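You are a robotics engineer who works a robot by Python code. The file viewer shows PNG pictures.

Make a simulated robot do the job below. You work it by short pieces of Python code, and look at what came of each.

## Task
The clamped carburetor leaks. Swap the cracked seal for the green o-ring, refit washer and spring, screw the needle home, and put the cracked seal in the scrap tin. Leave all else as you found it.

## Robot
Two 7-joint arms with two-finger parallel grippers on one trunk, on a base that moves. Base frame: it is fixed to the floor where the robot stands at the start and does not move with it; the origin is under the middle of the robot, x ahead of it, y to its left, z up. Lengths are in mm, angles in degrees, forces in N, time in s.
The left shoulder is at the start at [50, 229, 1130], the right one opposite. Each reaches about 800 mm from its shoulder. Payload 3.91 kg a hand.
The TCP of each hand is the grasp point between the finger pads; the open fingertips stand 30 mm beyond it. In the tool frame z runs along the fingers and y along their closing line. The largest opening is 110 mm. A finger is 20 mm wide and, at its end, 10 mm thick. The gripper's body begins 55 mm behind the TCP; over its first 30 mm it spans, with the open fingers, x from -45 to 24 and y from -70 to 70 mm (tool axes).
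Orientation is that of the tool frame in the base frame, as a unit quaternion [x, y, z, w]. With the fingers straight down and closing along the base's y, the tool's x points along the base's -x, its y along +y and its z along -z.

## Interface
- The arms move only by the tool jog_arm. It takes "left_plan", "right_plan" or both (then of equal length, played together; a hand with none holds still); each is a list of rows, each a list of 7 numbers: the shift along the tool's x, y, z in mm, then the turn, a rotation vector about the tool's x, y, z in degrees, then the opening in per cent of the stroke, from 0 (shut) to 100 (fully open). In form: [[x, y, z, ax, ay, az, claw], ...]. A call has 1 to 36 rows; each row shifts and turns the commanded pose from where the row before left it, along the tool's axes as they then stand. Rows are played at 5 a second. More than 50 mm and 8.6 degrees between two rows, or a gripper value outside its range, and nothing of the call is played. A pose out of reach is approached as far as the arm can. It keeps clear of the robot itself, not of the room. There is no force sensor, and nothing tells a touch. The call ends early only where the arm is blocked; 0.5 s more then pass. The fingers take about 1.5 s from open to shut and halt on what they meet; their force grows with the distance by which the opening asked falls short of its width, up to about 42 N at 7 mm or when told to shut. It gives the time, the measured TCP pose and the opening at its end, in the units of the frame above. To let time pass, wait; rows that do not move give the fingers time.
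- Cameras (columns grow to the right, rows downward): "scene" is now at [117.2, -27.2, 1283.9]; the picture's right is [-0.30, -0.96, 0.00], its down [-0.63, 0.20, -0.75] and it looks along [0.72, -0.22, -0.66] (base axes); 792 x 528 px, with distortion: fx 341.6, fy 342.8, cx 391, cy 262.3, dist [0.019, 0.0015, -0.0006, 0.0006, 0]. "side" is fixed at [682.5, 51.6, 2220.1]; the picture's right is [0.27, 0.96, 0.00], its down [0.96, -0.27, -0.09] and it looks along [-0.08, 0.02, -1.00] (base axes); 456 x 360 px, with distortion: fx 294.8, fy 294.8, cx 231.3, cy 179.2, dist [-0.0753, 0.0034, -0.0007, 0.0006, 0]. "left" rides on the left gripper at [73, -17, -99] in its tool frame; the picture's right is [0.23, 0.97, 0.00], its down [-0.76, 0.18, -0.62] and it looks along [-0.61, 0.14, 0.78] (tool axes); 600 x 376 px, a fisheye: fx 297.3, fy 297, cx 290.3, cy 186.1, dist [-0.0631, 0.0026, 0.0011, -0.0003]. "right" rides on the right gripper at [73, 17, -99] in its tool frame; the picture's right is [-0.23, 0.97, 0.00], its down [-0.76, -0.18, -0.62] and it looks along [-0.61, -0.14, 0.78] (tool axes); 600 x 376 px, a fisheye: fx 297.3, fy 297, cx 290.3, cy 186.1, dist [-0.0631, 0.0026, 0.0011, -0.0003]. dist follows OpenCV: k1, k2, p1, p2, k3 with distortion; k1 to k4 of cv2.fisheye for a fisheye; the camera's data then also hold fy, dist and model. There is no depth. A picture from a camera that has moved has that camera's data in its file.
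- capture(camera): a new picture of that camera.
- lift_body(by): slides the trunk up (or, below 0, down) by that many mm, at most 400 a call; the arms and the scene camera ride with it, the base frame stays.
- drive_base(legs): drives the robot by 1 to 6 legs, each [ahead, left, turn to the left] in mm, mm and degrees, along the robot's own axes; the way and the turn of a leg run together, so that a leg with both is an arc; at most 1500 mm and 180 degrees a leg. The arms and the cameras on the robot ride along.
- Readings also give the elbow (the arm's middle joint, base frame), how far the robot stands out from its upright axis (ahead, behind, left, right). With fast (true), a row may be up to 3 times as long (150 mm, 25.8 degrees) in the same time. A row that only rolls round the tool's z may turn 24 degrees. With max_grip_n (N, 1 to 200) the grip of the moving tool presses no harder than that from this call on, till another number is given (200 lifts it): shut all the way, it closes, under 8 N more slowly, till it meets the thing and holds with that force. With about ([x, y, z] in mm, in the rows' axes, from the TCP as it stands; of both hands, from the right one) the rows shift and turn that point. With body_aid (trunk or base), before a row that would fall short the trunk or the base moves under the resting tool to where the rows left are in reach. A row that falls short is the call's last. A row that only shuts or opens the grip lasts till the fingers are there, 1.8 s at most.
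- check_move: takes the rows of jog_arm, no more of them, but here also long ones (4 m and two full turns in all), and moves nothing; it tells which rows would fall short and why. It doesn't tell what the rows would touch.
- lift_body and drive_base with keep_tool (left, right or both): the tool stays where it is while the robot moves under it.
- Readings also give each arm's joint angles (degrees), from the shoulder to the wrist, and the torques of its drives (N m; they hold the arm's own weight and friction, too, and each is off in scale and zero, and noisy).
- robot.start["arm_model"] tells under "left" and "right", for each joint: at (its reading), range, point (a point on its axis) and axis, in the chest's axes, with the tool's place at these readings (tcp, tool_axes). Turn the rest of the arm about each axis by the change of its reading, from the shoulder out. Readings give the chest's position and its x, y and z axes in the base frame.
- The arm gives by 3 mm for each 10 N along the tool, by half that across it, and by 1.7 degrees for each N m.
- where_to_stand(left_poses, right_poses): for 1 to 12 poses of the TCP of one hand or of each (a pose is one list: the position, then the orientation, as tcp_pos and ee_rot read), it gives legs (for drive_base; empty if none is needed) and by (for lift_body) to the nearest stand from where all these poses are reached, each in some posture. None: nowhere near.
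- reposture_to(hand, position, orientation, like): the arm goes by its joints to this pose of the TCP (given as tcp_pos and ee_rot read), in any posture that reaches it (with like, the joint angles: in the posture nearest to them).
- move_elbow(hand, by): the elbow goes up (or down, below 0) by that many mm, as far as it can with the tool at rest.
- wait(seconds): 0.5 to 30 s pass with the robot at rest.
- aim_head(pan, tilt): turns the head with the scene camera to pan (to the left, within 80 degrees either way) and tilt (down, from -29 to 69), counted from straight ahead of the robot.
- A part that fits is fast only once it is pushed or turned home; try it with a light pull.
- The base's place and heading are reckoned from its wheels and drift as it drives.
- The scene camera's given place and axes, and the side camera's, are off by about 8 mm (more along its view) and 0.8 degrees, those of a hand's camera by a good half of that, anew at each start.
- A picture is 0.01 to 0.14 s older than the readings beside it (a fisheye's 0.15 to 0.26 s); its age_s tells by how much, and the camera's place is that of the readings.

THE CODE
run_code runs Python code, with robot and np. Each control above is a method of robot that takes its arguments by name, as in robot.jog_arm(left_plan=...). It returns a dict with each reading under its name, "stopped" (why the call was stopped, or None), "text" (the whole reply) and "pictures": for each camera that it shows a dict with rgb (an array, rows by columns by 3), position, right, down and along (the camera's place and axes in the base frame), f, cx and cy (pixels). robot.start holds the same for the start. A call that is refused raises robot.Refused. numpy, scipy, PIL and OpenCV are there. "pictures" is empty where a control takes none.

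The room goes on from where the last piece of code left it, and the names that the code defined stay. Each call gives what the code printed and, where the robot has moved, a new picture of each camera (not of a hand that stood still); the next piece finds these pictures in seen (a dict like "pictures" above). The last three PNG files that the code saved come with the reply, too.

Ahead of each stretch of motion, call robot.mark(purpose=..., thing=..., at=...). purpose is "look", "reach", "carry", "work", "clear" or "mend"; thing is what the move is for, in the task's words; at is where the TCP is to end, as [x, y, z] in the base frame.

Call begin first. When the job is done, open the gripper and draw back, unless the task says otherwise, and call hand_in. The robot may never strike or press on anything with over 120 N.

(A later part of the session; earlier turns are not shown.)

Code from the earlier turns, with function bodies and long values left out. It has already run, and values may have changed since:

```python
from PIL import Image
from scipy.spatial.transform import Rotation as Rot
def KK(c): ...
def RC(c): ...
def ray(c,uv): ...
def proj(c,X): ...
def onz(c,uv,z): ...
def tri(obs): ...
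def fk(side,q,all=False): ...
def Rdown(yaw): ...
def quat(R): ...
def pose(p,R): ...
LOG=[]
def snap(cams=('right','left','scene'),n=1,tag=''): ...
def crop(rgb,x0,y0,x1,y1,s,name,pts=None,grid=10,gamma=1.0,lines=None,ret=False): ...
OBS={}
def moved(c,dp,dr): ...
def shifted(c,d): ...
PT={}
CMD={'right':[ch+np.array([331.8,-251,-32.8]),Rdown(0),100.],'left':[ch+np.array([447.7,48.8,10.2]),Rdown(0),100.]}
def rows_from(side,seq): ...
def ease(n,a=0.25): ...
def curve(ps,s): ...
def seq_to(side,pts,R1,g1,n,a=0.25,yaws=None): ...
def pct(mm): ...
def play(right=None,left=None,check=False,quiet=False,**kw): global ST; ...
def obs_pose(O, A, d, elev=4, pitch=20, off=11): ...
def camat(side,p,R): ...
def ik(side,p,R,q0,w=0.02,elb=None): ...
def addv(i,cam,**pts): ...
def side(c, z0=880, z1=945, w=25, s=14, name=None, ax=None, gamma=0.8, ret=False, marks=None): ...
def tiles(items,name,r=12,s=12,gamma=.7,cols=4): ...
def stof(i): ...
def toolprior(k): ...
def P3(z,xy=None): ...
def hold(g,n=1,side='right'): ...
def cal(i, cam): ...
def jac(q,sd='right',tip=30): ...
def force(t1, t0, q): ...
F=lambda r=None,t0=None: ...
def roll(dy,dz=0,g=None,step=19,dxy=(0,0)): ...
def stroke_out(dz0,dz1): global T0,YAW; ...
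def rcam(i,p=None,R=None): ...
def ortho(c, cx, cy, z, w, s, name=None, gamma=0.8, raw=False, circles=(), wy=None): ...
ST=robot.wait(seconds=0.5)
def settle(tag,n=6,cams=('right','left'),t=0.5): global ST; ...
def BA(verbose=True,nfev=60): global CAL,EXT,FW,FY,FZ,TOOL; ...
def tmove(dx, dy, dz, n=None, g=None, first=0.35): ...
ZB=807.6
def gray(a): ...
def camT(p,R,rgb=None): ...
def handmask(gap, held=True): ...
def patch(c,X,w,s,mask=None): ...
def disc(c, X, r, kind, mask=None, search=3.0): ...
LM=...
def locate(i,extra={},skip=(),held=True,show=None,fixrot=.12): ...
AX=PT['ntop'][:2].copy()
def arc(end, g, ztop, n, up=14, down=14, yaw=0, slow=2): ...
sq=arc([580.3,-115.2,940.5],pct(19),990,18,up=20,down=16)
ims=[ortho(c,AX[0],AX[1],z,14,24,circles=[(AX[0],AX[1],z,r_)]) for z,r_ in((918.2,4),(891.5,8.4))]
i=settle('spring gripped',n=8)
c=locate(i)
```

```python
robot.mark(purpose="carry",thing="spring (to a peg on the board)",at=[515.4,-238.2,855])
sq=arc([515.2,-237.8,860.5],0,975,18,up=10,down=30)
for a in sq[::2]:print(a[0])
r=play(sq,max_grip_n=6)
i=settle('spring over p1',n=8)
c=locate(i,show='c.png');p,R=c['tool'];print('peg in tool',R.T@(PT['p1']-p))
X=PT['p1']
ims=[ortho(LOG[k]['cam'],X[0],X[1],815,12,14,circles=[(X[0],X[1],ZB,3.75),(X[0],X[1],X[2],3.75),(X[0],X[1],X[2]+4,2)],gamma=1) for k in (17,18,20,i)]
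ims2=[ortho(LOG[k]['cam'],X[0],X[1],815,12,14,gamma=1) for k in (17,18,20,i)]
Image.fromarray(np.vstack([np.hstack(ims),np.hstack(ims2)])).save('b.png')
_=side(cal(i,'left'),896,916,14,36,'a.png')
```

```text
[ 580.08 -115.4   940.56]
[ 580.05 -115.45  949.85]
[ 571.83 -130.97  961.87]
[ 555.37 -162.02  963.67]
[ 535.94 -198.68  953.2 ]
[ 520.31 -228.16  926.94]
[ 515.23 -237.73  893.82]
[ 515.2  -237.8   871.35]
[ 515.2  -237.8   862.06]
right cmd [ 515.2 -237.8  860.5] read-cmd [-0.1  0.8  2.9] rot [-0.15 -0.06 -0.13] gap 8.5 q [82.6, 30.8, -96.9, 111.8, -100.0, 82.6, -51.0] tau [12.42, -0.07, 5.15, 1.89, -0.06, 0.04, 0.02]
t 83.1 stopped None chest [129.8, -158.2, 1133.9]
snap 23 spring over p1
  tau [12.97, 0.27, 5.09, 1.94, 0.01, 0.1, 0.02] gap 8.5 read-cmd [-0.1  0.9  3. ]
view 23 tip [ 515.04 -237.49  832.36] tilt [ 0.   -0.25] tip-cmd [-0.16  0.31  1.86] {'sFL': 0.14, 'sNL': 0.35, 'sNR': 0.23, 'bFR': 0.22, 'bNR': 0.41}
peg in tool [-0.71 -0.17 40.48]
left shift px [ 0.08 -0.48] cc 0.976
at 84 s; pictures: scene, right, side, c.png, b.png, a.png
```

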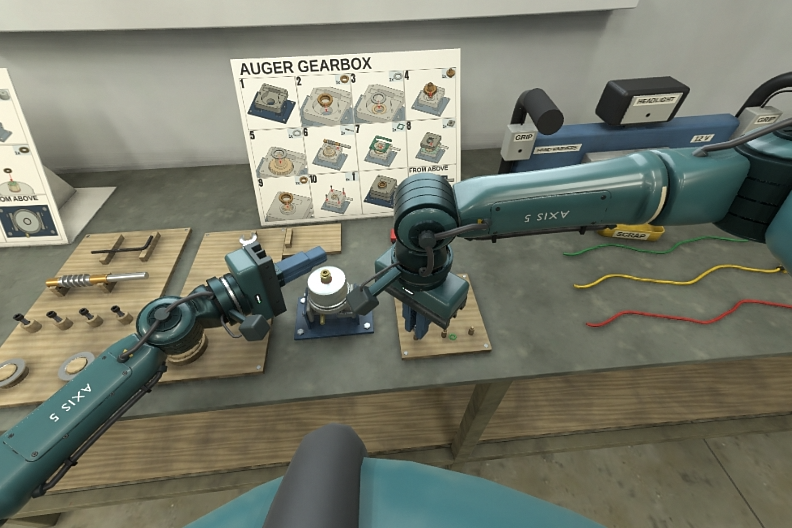

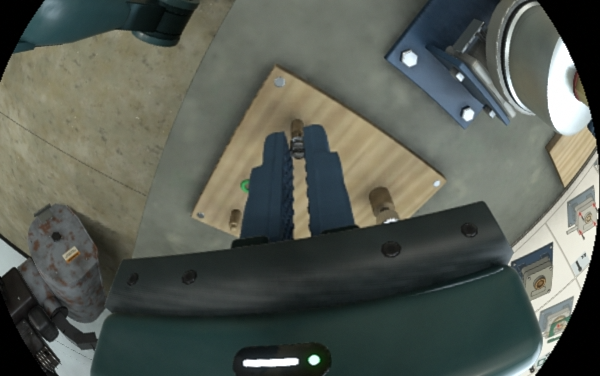

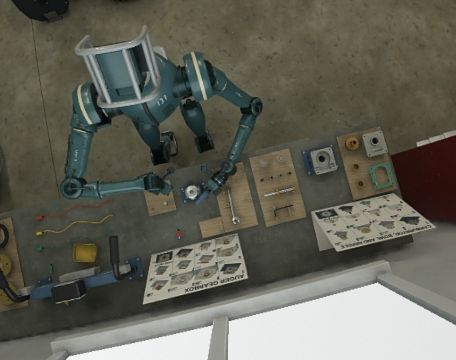

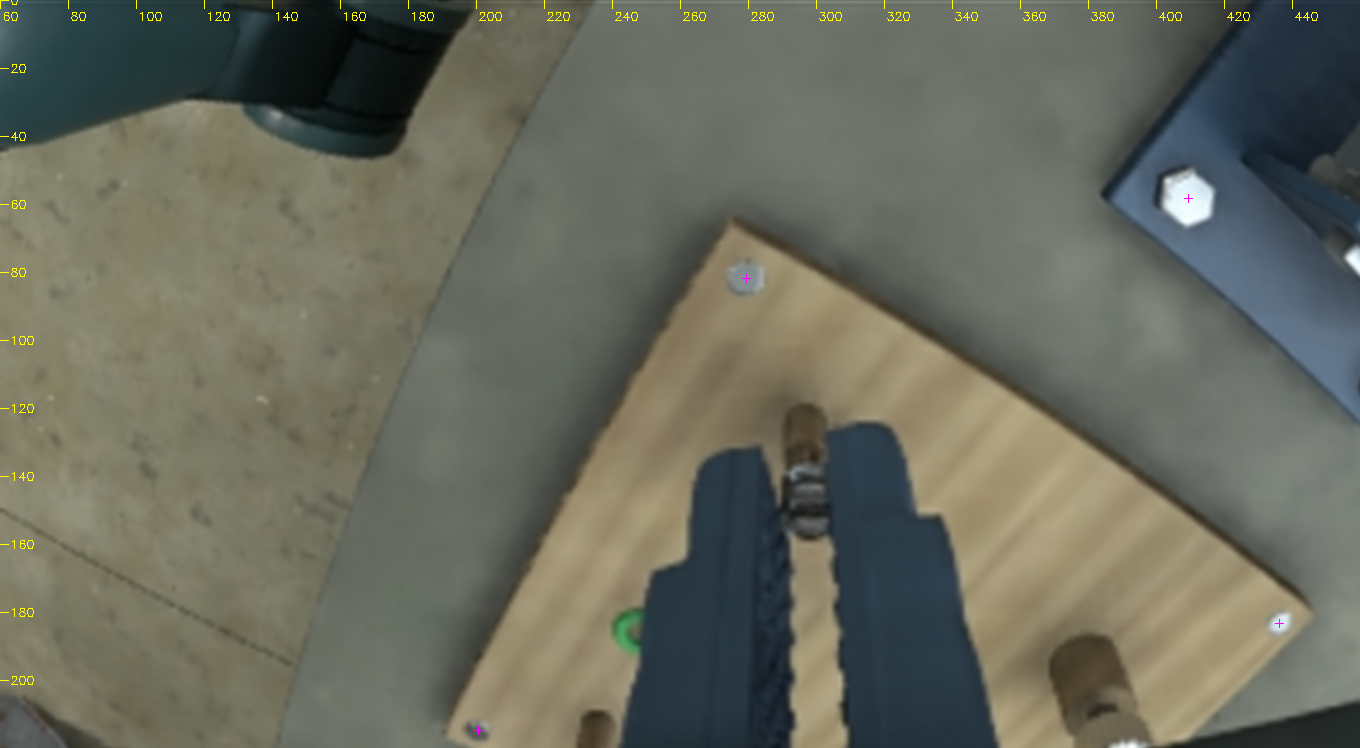

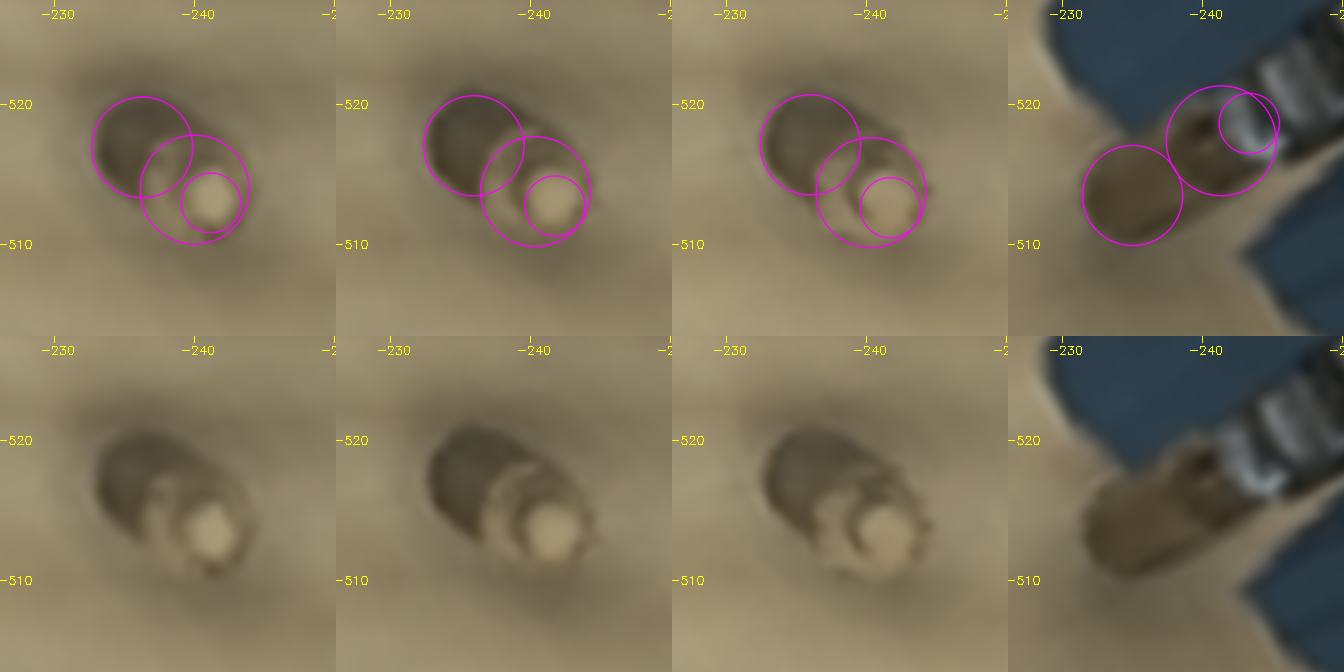

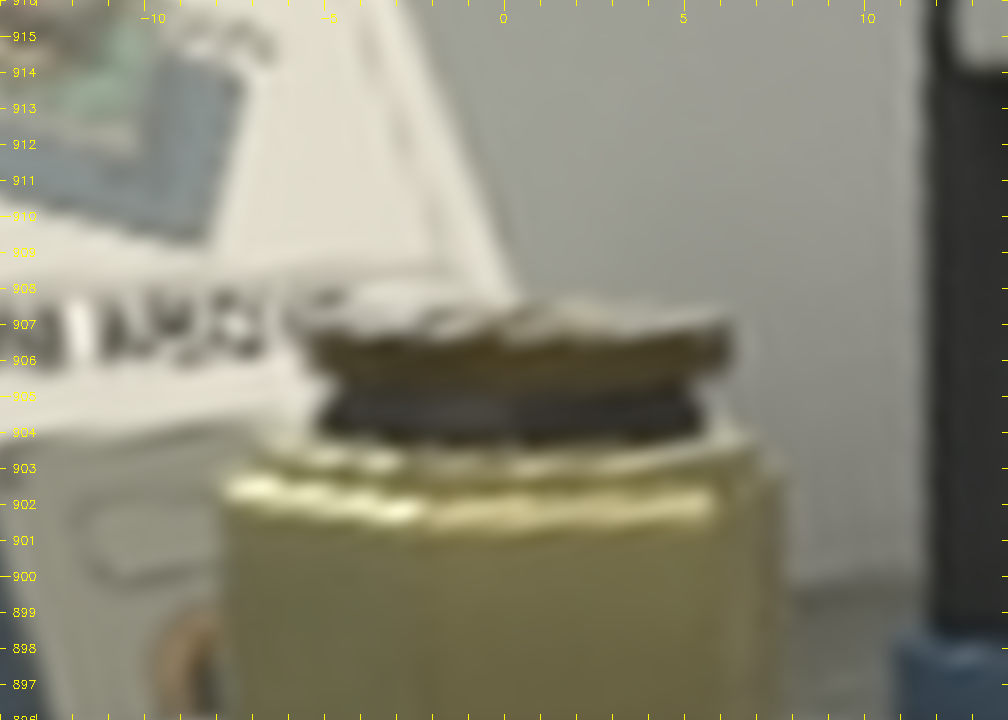

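```python
PT['p1']=np.array([515.55,-238.15,821.9])
T0=np.array(ST['right_joint torques'])
r=play(tmove(-1.0,-0.1,2.3,n=3,first=.7),max_grip_n=6)
i=settle('spring over p1 b',n=6,cams=('right',));print(F())
c=locate(i);p,R=c['tool'];print('peg in tool',R.T@(PT['p1']-p))
```

```text
right cmd [ 515.81 -238.6   858.2 ] read-cmd [ 0.59 -0.8   2.1 ] rot [-0.05 -0.11 -0.13] gap 8.5 q [82.4, 30.9, -97.1, 111.4, -100.2, 82.4, -51.4] tau [12.33, 0.65, 5.13, 1.74, -0.03, 0.0, -0.03]
t 84.3 stopped None chest [129.8, -158.2, 1133.9]
snap 24 spring over p1 b
  tau [12.97, 0.51, 5.17, 1.8, 0.03, 0.08, 0.02] gap 8.5 read-cmd [ 0.69 -0.8   2.1 ]
[-0.03  0.07  0.13 -0.01]
view 24 tip [ 516.52 -238.72  830.18] tilt [-0.01 -0.22] tip-cmd [ 0.71 -0.12  1.98] {'sFL': 0.15, 'sNL': 0.42, 'sNR': 0.23, 'bFR': 0.19, 'bNR': 0.4}
peg in tool [ 1.1  -0.3  38.28]
at 85 s; pictures: scene, side
```

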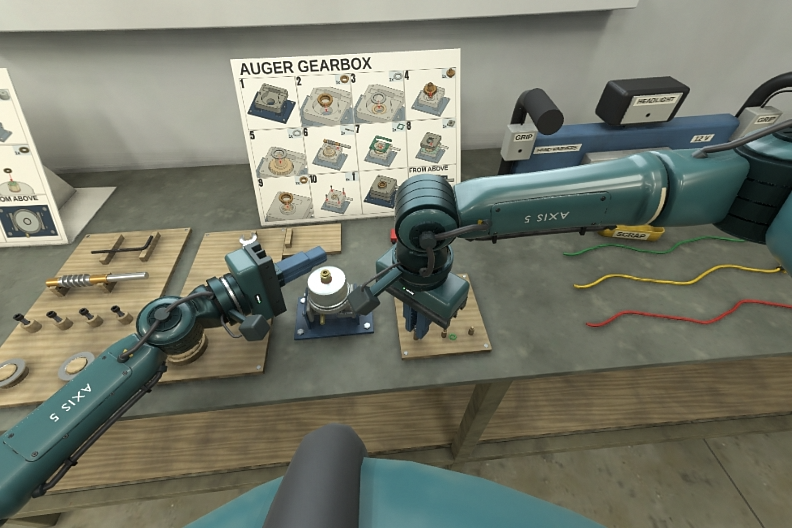

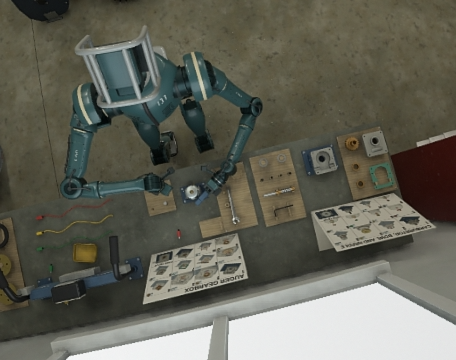

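```python
sq=tmove(0.85,-0.3,0,n=3,first=1);sq+=[sq[-1]]*3
r=play(sq,max_grip_n=6)
s=snap(('right',),n=4,tag='immediate');s['cmd']=[CMD['right'][0].copy(),CMD['right'][1].copy(),0];c=locate(len(LOG)-1)
i=settle('spring over p1 c',n=6,cams=('right',));print(F())
c=locate(i);p,R=c['tool'];print('peg in tool',R.T@(PT['p1']-p))
for k in (23,24,25,26):print(LOG[k]['ob']['sNL'],LOG[k]['ob']['bNR'])
```

```text
right cmd [ 515.01 -238.18  858.2 ] read-cmd [-0.31 -1.02  2.  ] rot [-0.05 -0.11 -0.13] gap 8.5 q [82.4, 31.0, -97.1, 111.7, -100.3, 82.4, -51.2] tau [12.59, 0.31, 5.17, 1.8, 0.01, 0.09, 0.01]
t 86.1 stopped None chest [129.8, -158.2, 1133.9]
snap 25 immediate
view 25 tip [ 515.54 -238.66  830.19] tilt [-0.01 -0.22] tip-cmd [ 0.53 -0.48  1.99] {'sFL': 0.09, 'sNL': 0.37, 'sNR': 0.18, 'bFR': 0.18, 'bNR': 0.46}
snap 26 spring over p1 c
  tau [12.77, 0.3, 5.3, 1.98, 0.01, 0.08, 0.03] gap 8.5 read-cmd [-0.31 -0.92  2.  ]
[ 0.01  0.1   0.33 -0.01]
view 26 tip [ 515.56 -238.63  830.18] tilt [-0.   -0.22] tip-cmd [ 0.55 -0.45  1.98] {'sFL': 0.07, 'sNL': 0.39, 'sNR': 0.18, 'bFR': 0.17, 'bNR': 0.45}
peg in tool [ 0.38  0.35 38.28]
[279.3   81.78] [409.29  58.12]
[277.84  79.95] [409.94  56.07]
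[279.39  80.81] [411.09  57.13]
[279.3   80.84] [411.05  57.13]
at 87 s; pictures: scene, side
```

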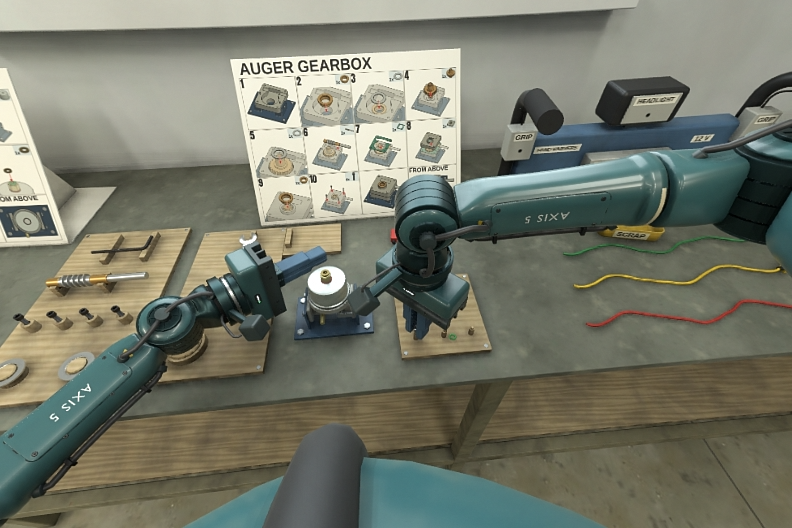

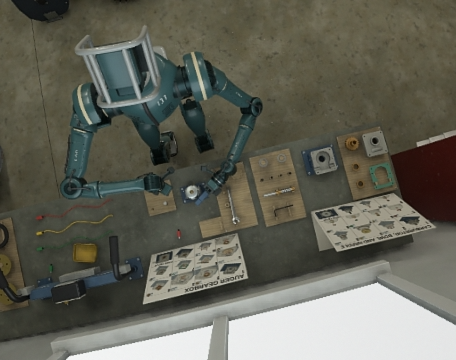

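```python
def step(dx,dy,dz,tag,grip=6,n=None,cams=('right',),g=None,first=.6,held=True,nn=5):
    r=play(tmove(dx,dy,dz,n=n or max(2,int(np.ceil(abs(dz)/1.2))),first=first,g=g),max_grip_n=grip,quiet=True)
    i=settle(tag,n=nn,cams=cams);print('  F',F());c=locate(i,held=held);return i,c
T0=np.array([12.85,0.35,5.2,1.9,0.02,0.085,0.02])
i,c=step(0.1,0.25,2.8,'spring on pin');p,R=c['tool'];print('peg in tool',R.T@(PT['p1']-p))
Image.fromarray(np.hstack([crop(LOG[k]['right']['rgb'],277,110,317,170,15,None,gamma=.65) for k in (26,i)])).save('b.png')
```

```text
t 87.4 stopped None chest [129.8, -158.2, 1133.9]
snap 27 spring on pin
  tau [12.69, 0.0, 5.21, 2.0, 0.03, 0.08, 0.02] gap 8.5 read-cmd [ 0.78 -0.56  3.3 ]
  F [-0.07  0.07 -0.04  0.  ]
view 27 tip [ 515.66 -238.61  827.68] tilt [ 0.04 -0.26] tip-cmd [ 0.54 -0.68  2.28] {'sFL': 0.12, 'sNL': 0.2, 'sNR': 0.2, 'bFR': 0.27, 'bNR': 0.47}
peg in tool [ 0.44  0.25 35.78]
at 88 s; pictures: scene, side, b.png
```

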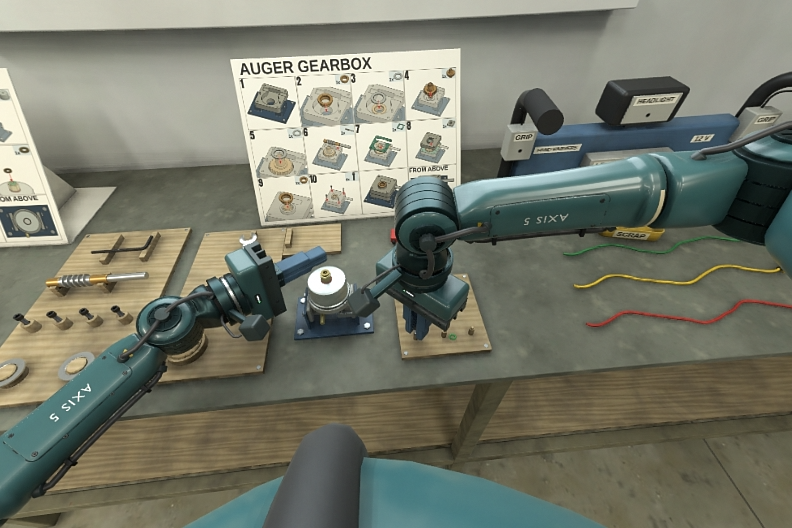

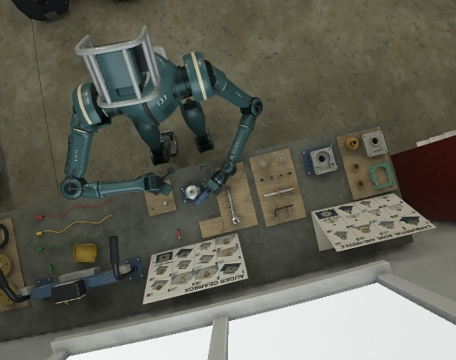

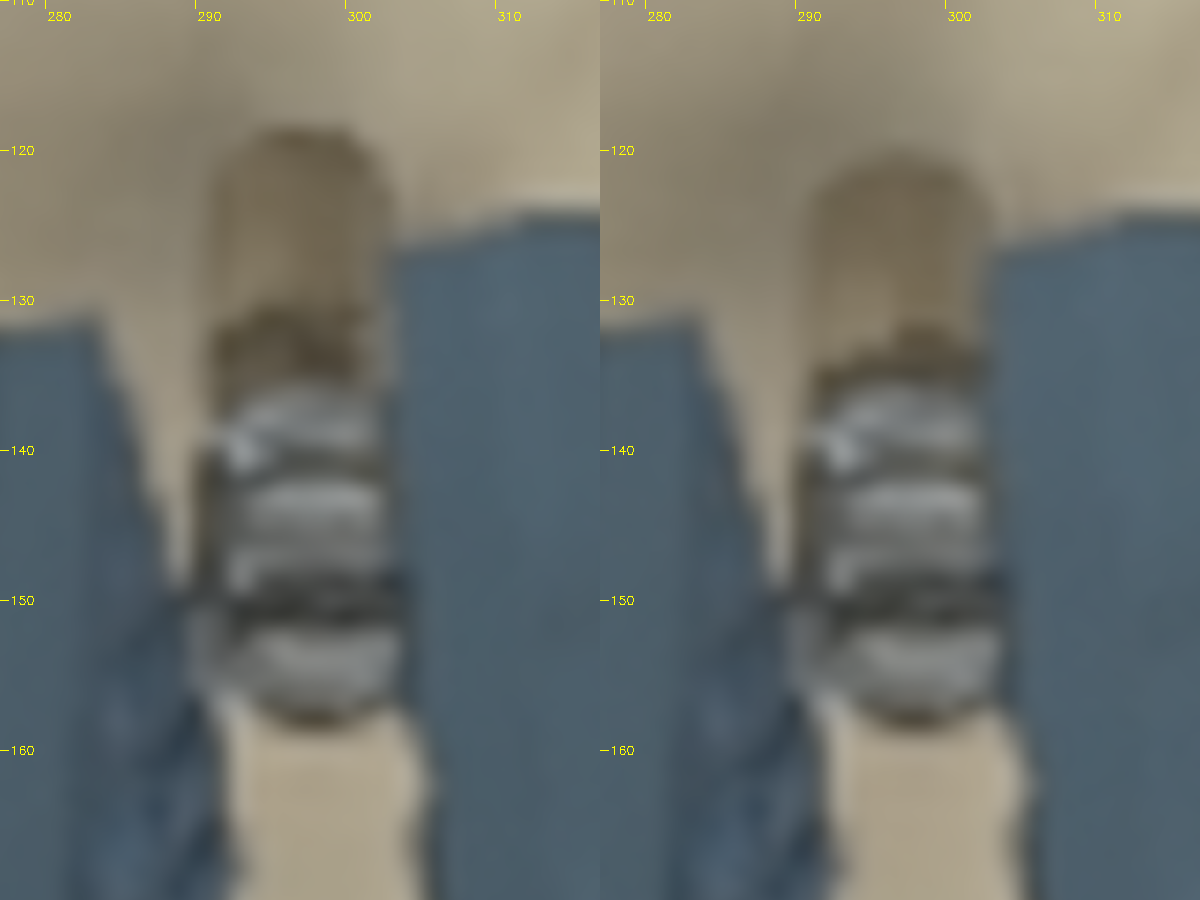

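```python
i,c=step(0.1,0.15,2.75,'spring on peg');p,R=c['tool'];print('peg in tool',R.T@(PT['p1']-p))
Image.fromarray(np.hstack([crop(LOG[k]['right']['rgb'],277,110,317,170,15,None,gamma=.65) for k in (27,i)])).save('b.png')
```

```text
t 88.8 stopped None chest [129.7, -158.2, 1133.9]
snap 28 spring on peg
  tau [12.55, 0.13, 5.21, 1.95, 0.01, 0.03, 0.02] gap 8.5 read-cmd [ 0.03 -0.84  2.55]
  F [ 0.06  0.27 -0.35  0.  ]
view 28 tip [ 515.63 -238.59  824.47] tilt [ 0.02 -0.19] tip-cmd [ 0.47 -0.82  1.82] {'sFL': 0.11, 'sNL': 0.3, 'sNR': 0.18, 'bFR': 0.26, 'bNR': 0.47}
peg in tool [ 0.38  0.24 32.57]
at 89 s; pictures: scene, right, side, b.png
```

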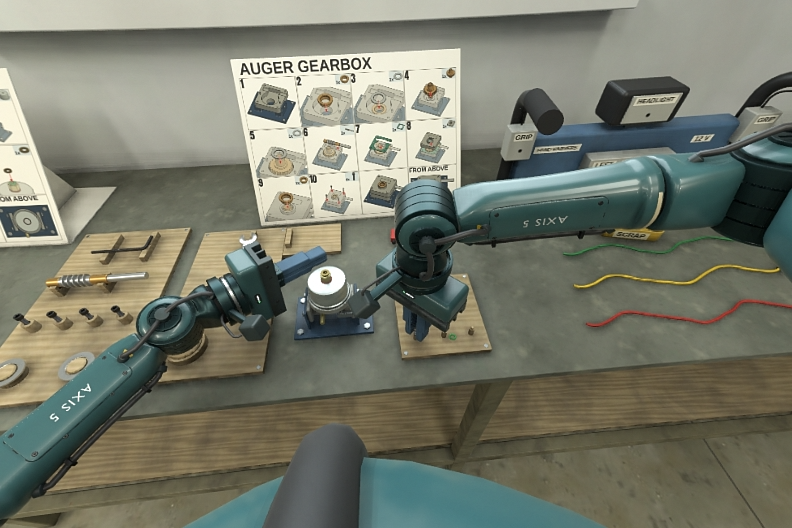

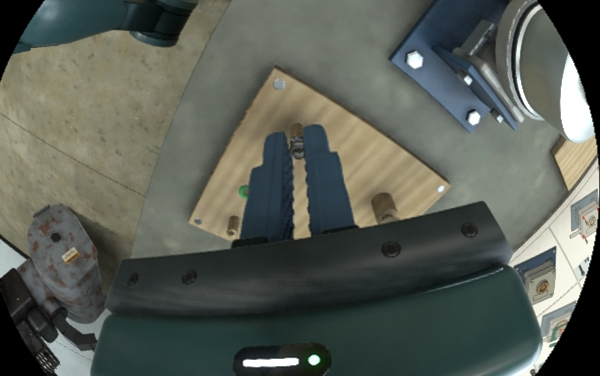

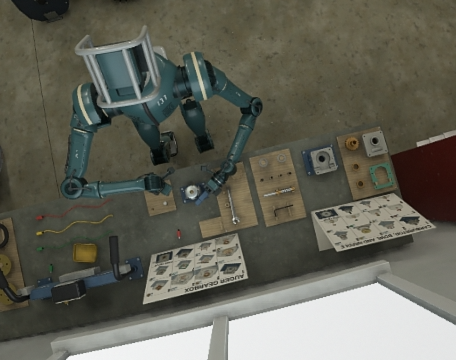

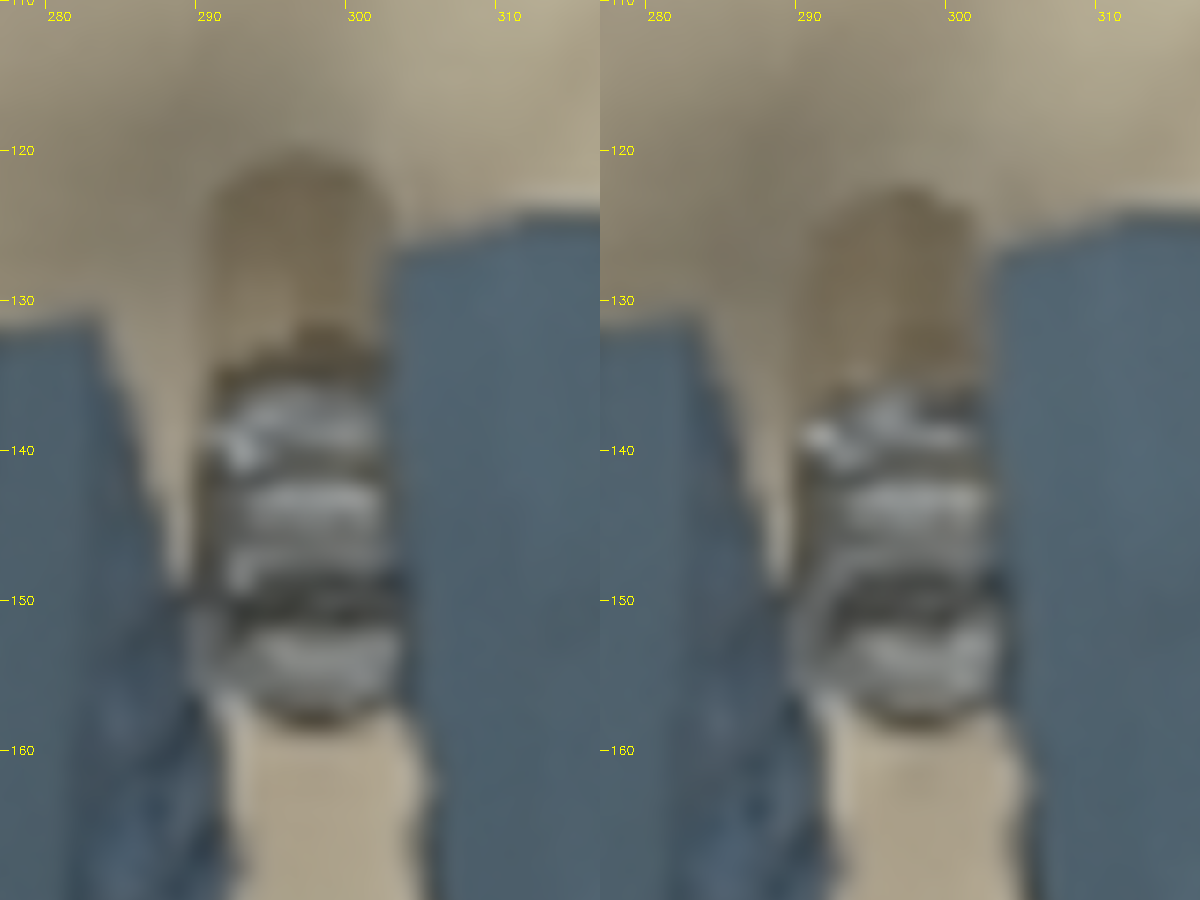

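```python
robot.mark(purpose="clear",thing="spring",at=[515.2,-237.8,875])
r=play(hold(pct(21),2),max_grip_n=6)
i=settle('spring released',cams=('right',));c=locate(i)
crop(LOG[i]['right']['rgb'],267,110,327,170,13,'b.png',gamma=.65)
```

```text
right cmd [ 515.17 -237.76  852.65] read-cmd [ 0.03 -0.84  2.55] rot [-0.05 -0.11 -0.13] gap 21.4 q [81.8, 30.8, -97.5, 111.3, -101.0, 81.9, -51.2] tau [12.62, 0.26, 5.24, 1.86, 0.05, 0.11, 0.03]
t 90.1 stopped None chest [129.8, -158.2, 1133.9]
snap 29 spring released
  tau [12.71, 0.32, 5.22, 1.98, 0.01, 0.08, 0.03] gap 21.4 read-cmd [ 0.03 -0.84  2.55]
view 29 tip [ 515.64 -238.6   824.26] tilt [ 0.07 -0.11] tip-cmd [ 0.47 -0.84  1.61] {'sFL': 0.04, 'sNL': 0.31, 'bFR': 0.21, 'bNR': 0.48}
at 91 s; pictures: scene, right, side, b.png
```

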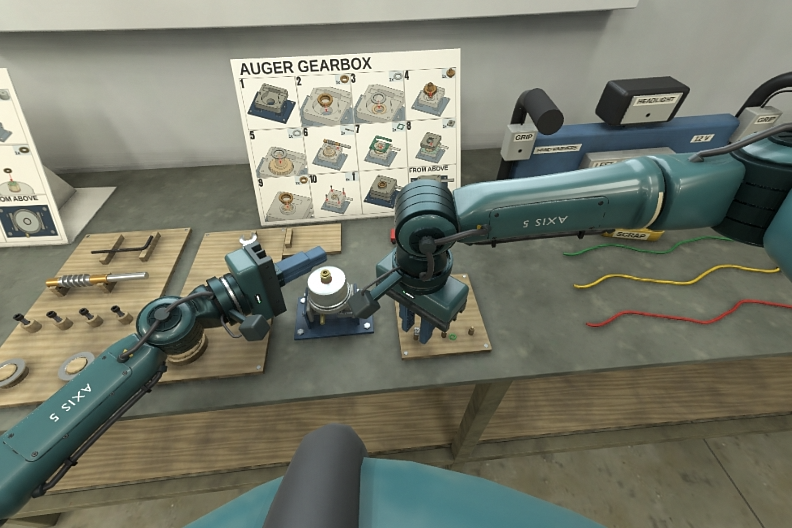

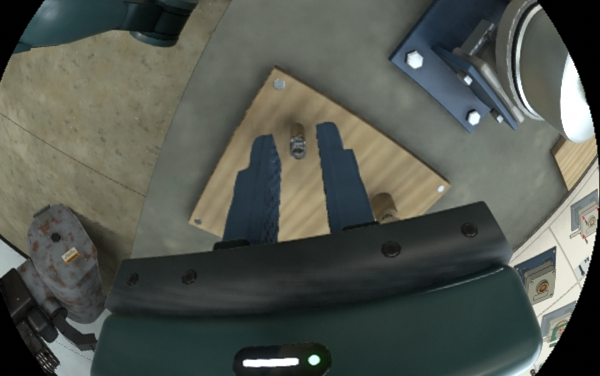

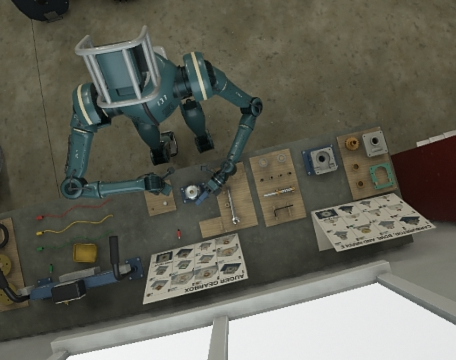

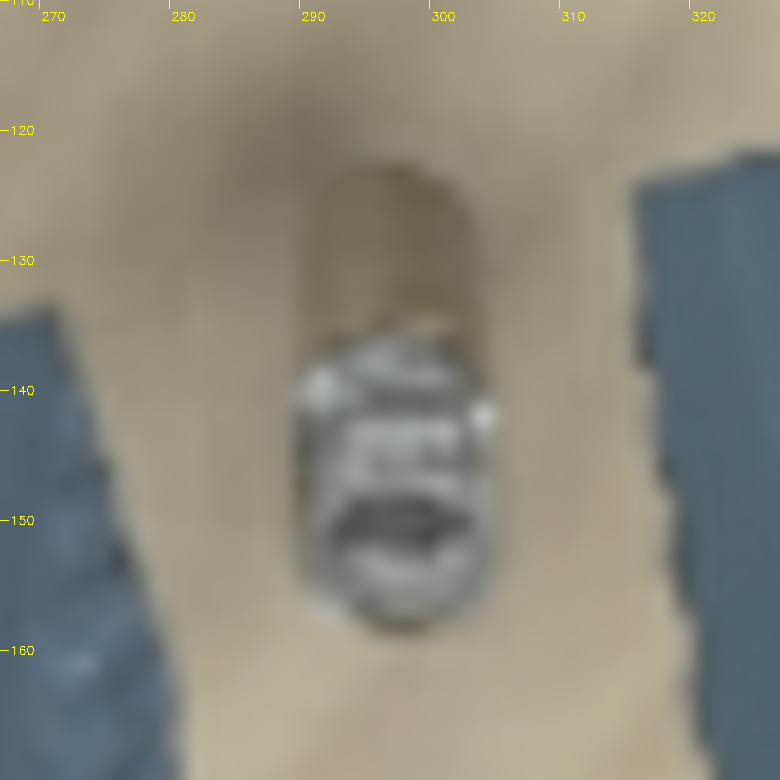

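```python
robot.mark(purpose="reach",thing="washer",at=[580,-116,935.3])
sq=arc([579.6,-115.65,933.9],pct(21),975,18,up=34,down=12)
for a in sq[::2]:print(a[0])
r=play(sq,max_grip_n=6)
i=settle('around washer',n=8);c=locate(i,held=False)
_=side(cal(i,'left'),897,915,16,42,'a.png')
_=ortho(c,AX[0],AX[1],907,14,26,'b.png',circles=[(AX[0],AX[1],907,5.9),(AX[0],AX[1],891,8.2)])
```

```text
[ 515.17 -237.76  854.27]
[ 515.17 -237.76  863.94]
[ 515.17 -237.76  887.33]
[ 519.56 -229.44  922.41]
[ 535.07 -200.04  951.4 ]
[ 555.14 -162.    962.79]
[ 572.15 -129.77  959.91]
[ 579.6  -115.65  945.19]
[ 579.6  -115.65  935.52]
right cmd [ 579.6  -115.65  933.9 ] read-cmd [-0.4  -0.05  1.2 ] rot [-0.15 -0.06  0.08] gap 21.4 q [89.5, 6.6, -91.2, 83.4, -90.4, 88.9, -56.2] tau [14.51, 0.56, 5.29, 0.74, 0.0, 0.05, -0.01]
t 94.5 stopped None chest [130.5, -157.5, 1136.3]
snap 30 around washer
  tau [15.24, 0.45, 5.46, 0.92, 0.02, 0.09, 0.03] gap 21.4 read-cmd [-0.3  -0.15  1.4 ]
view 30 tip [ 578.72 -115.72  905.89] tilt [-0.   -0.28] tip-cmd [-0.88 -0.07  1.99] {'sNL': 0.44, 'sNR': 0.21, 'bNR': 0.22, 'bNL': 0.22, 'bFL': 0.25}
left shift px [ 0.12 -0.42] cc 0.975
at 95 s; pictures: scene, right, side, a.png, b.png
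```

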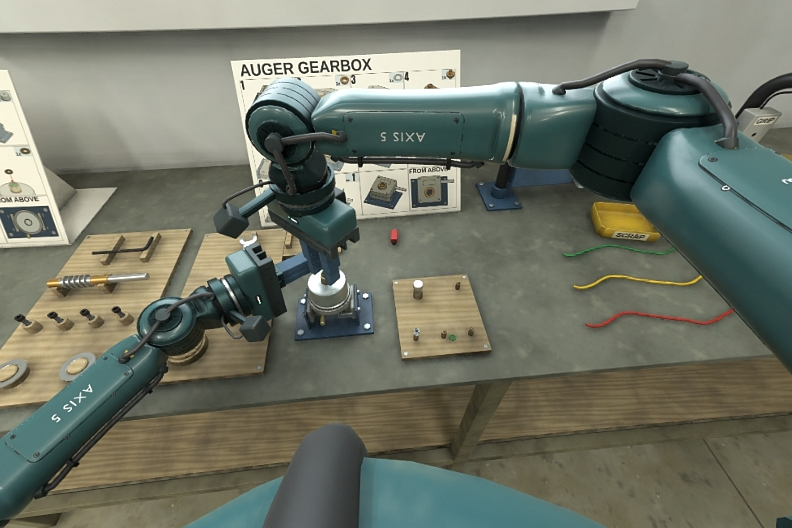

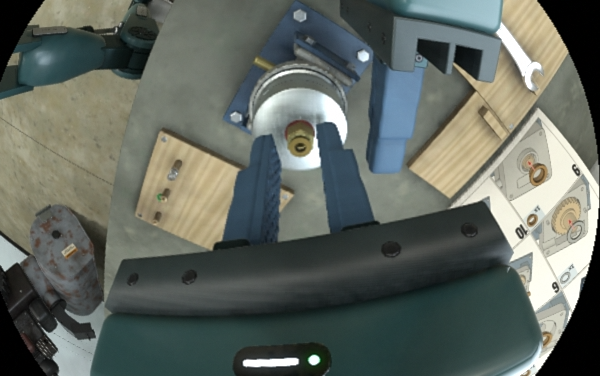

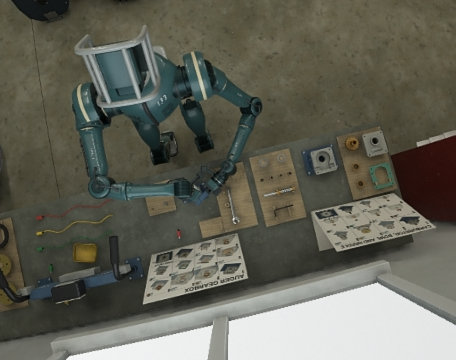

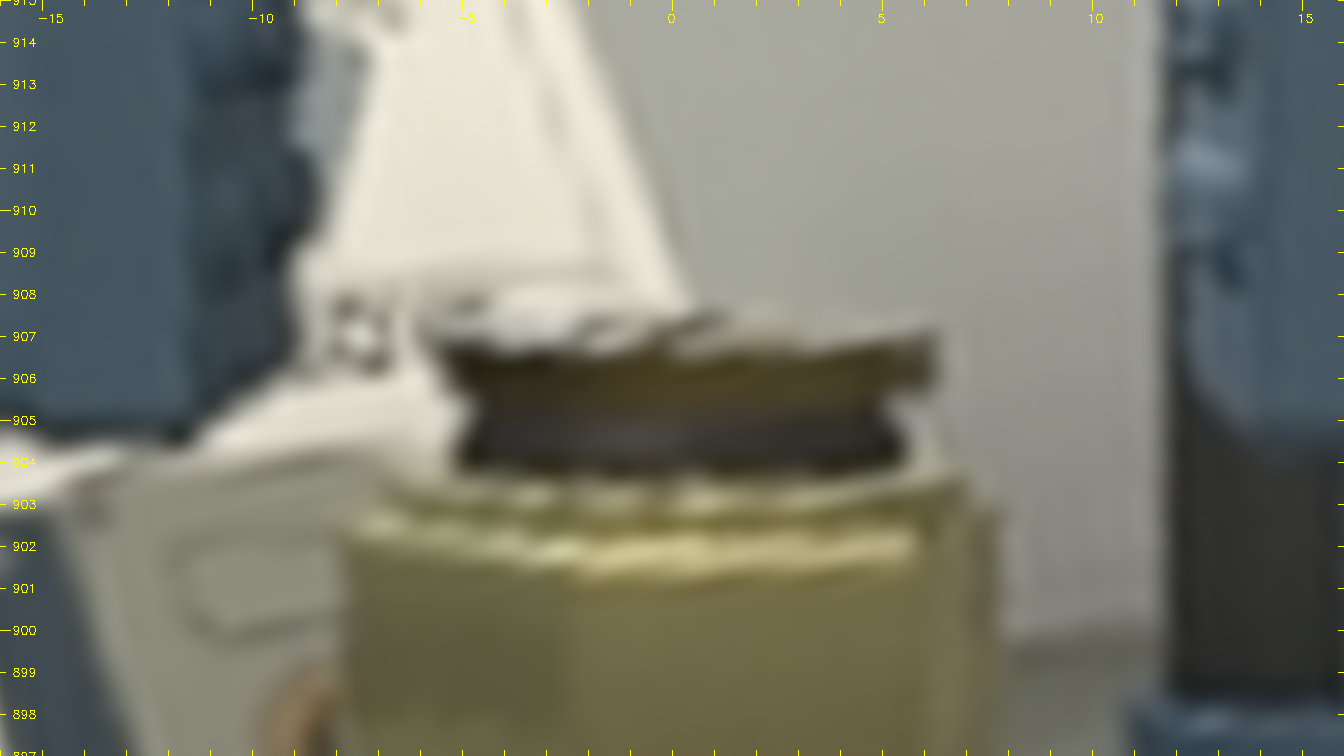

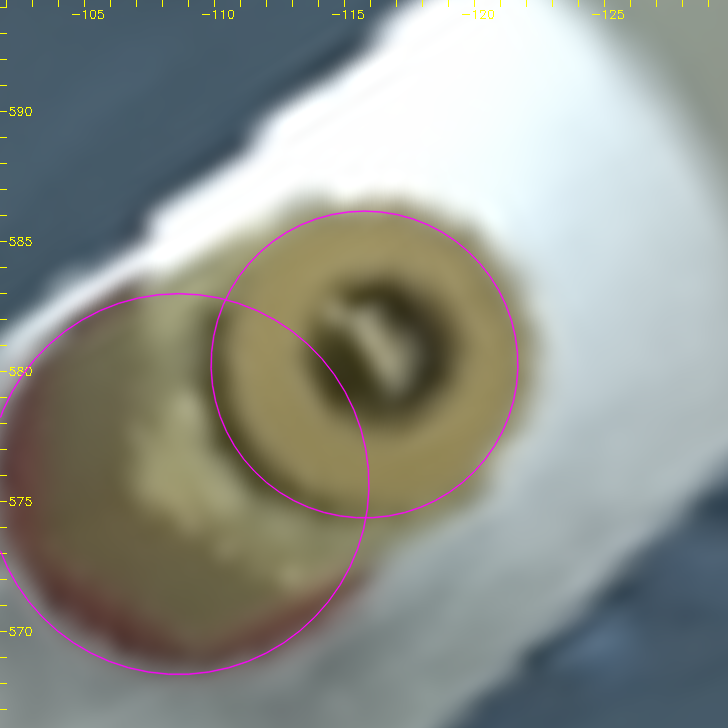

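```python
T0=np.array([14.8,0.3,5.4,0.9,0.02,0.085,0.02])
i,c=step(-1.2,0.95,0.1,'around washer 2',cams=('right','left'),held=False,first=1,nn=8)
_=side(cal(i,'left'),897,915,16,42,'a.png')
p,R=c['tool'];print(R.T@(np.array([580.45,-116.3,907.4])-p))
```

```text
t 95.6 stopped None chest [130.5, -157.5, 1136.3]
snap 31 around washer 2
  tau [14.76, -0.05, 5.41, 0.99, 0.01, 0.09, -0.01] gap 21.4 read-cmd [-1.11 -1.12  3.1 ]
  F [ 0.    0.01 -0.01  0.03]
view 31 tip [ 580.39 -116.13  906.06] tilt [-0.03 -0.26] tip-cmd [-0.72 -0.25  2.26] {'sNL': 0.61, 'sNR': 0.52, 'bNR': 0.05, 'bNL': 0.11, 'bFL': 0.19}
left shift px [ 0.24 -0.37] cc 0.973
[-0.17 -0.08 28.66]
at 96 s; pictures: scene, side, a.png
```

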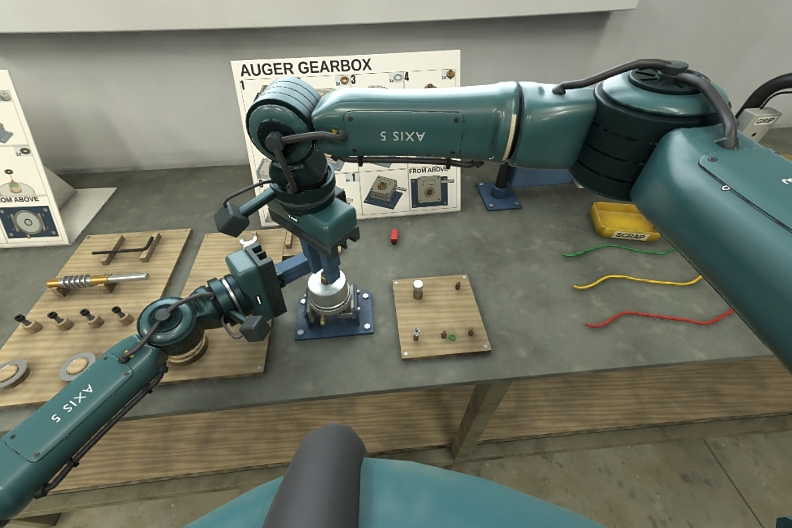

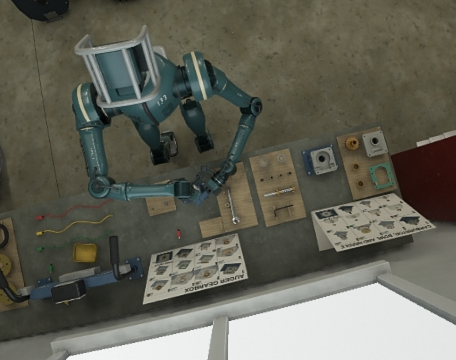

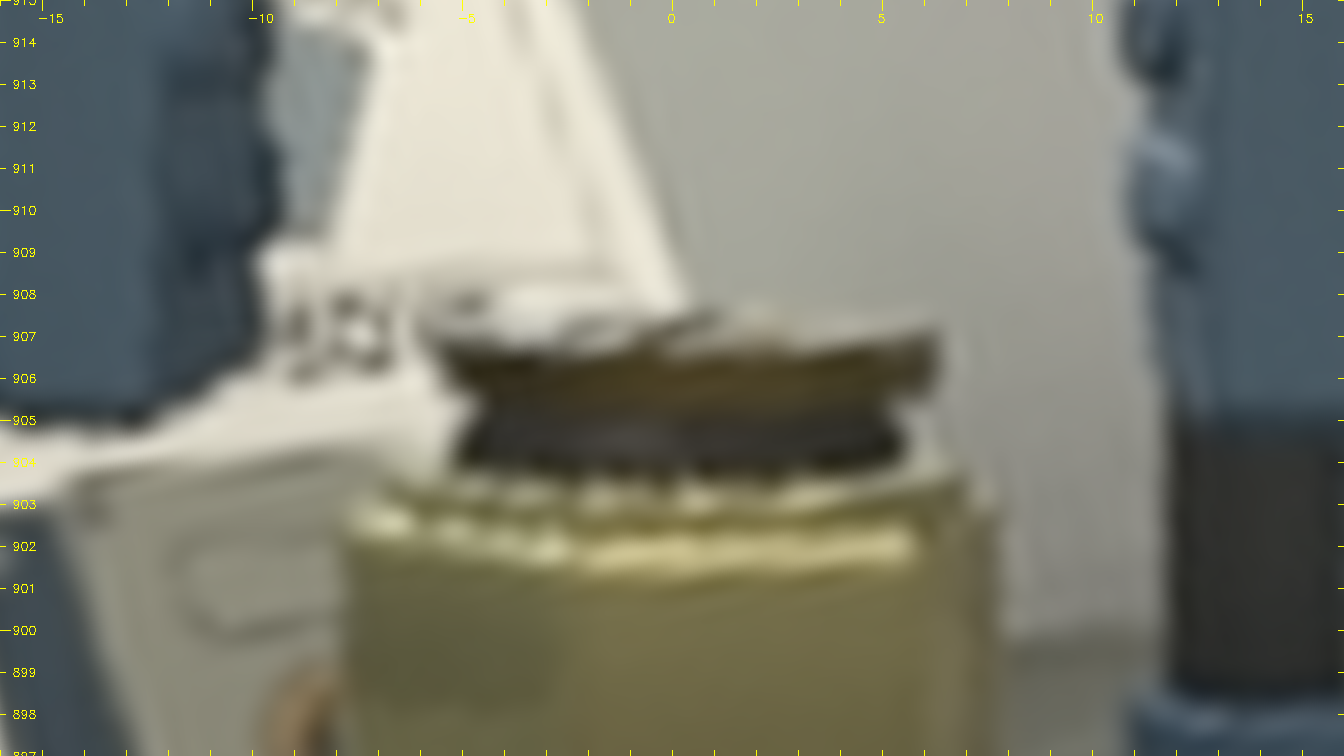

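```python
r=play(hold(0,2),max_grip_n=6)
i=settle('washer gripped',n=6);c=locate(i)
a=side(cal(i,'left'),899,915,12,28)
if 10.5<ST['right_finger_gap']<13.5:
    robot.mark(purpose="carry",thing="washer (to a peg on the board)",at=[512.3,-322.7,852])
    i,c=step(0,0,-4,'washer lifted',cams=('right','left'),nn=8)
    b=side(cal(i,'left'),899,915,12,28);a=np.hstack([a,b])
Image.fromarray(a).save('a.png')
crop(LOG[i]['right']['rgb'],267,110,327,170,13,'b.png',gamma=.65)
```

```text
right cmd [ 581.11 -115.88  933.8 ] read-cmd [-1.11 -1.12  3.  ] rot [-0.21  0.09 -0.03] gap 11.1 q [89.6, 6.6, -91.1, 83.0, -90.4, 88.9, -56.5] tau [14.69, 0.11, 5.55, 1.0, 0.02, 0.07, 0.02]
t 97.5 stopped None chest [130.5, -157.5, 1136.3]
snap 32 washer gripped
  tau [14.9, 0.13, 5.44, 1.02, 0.03, 0.09, 0.02] gap 11.1 read-cmd [-1.11 -1.12  3.  ]
view 32 tip [ 580.38 -116.03  905.92] tilt [-0.05 -0.29] tip-cmd [-0.73 -0.15  2.12] {'sNL': 0.48, 'sNR': 0.44, 'bNR': 0.03, 'bNL': 0.11, 'bFL': 0.21}
left shift px [ 0.22 -0.39] cc 0.973
t 99.0 stopped None chest [130.4, -157.5, 1136.3]
snap 33 washer lifted
  tau [14.46, 0.54, 5.4, 1.14, 0.0, 0.07, -0.01] gap 11.1 read-cmd [-0.61 -1.82  2.3 ]
  F [ 0.08  0.04 -0.28  0.03]
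view 33 tip [ 580.9  -116.17  909.78] tilt [-0.01 -0.25] tip-cmd [-0.22 -0.29  1.98] {'sNL': 0.52, 'sNR': 0.36, 'bNR': 0.11, 'bNL': 0.2, 'bFL': 0.28}
left shift px [ 0.22 -0.4 ] cc 0.975
at 100 s; pictures: scene, right, side, a.png, b.png
```

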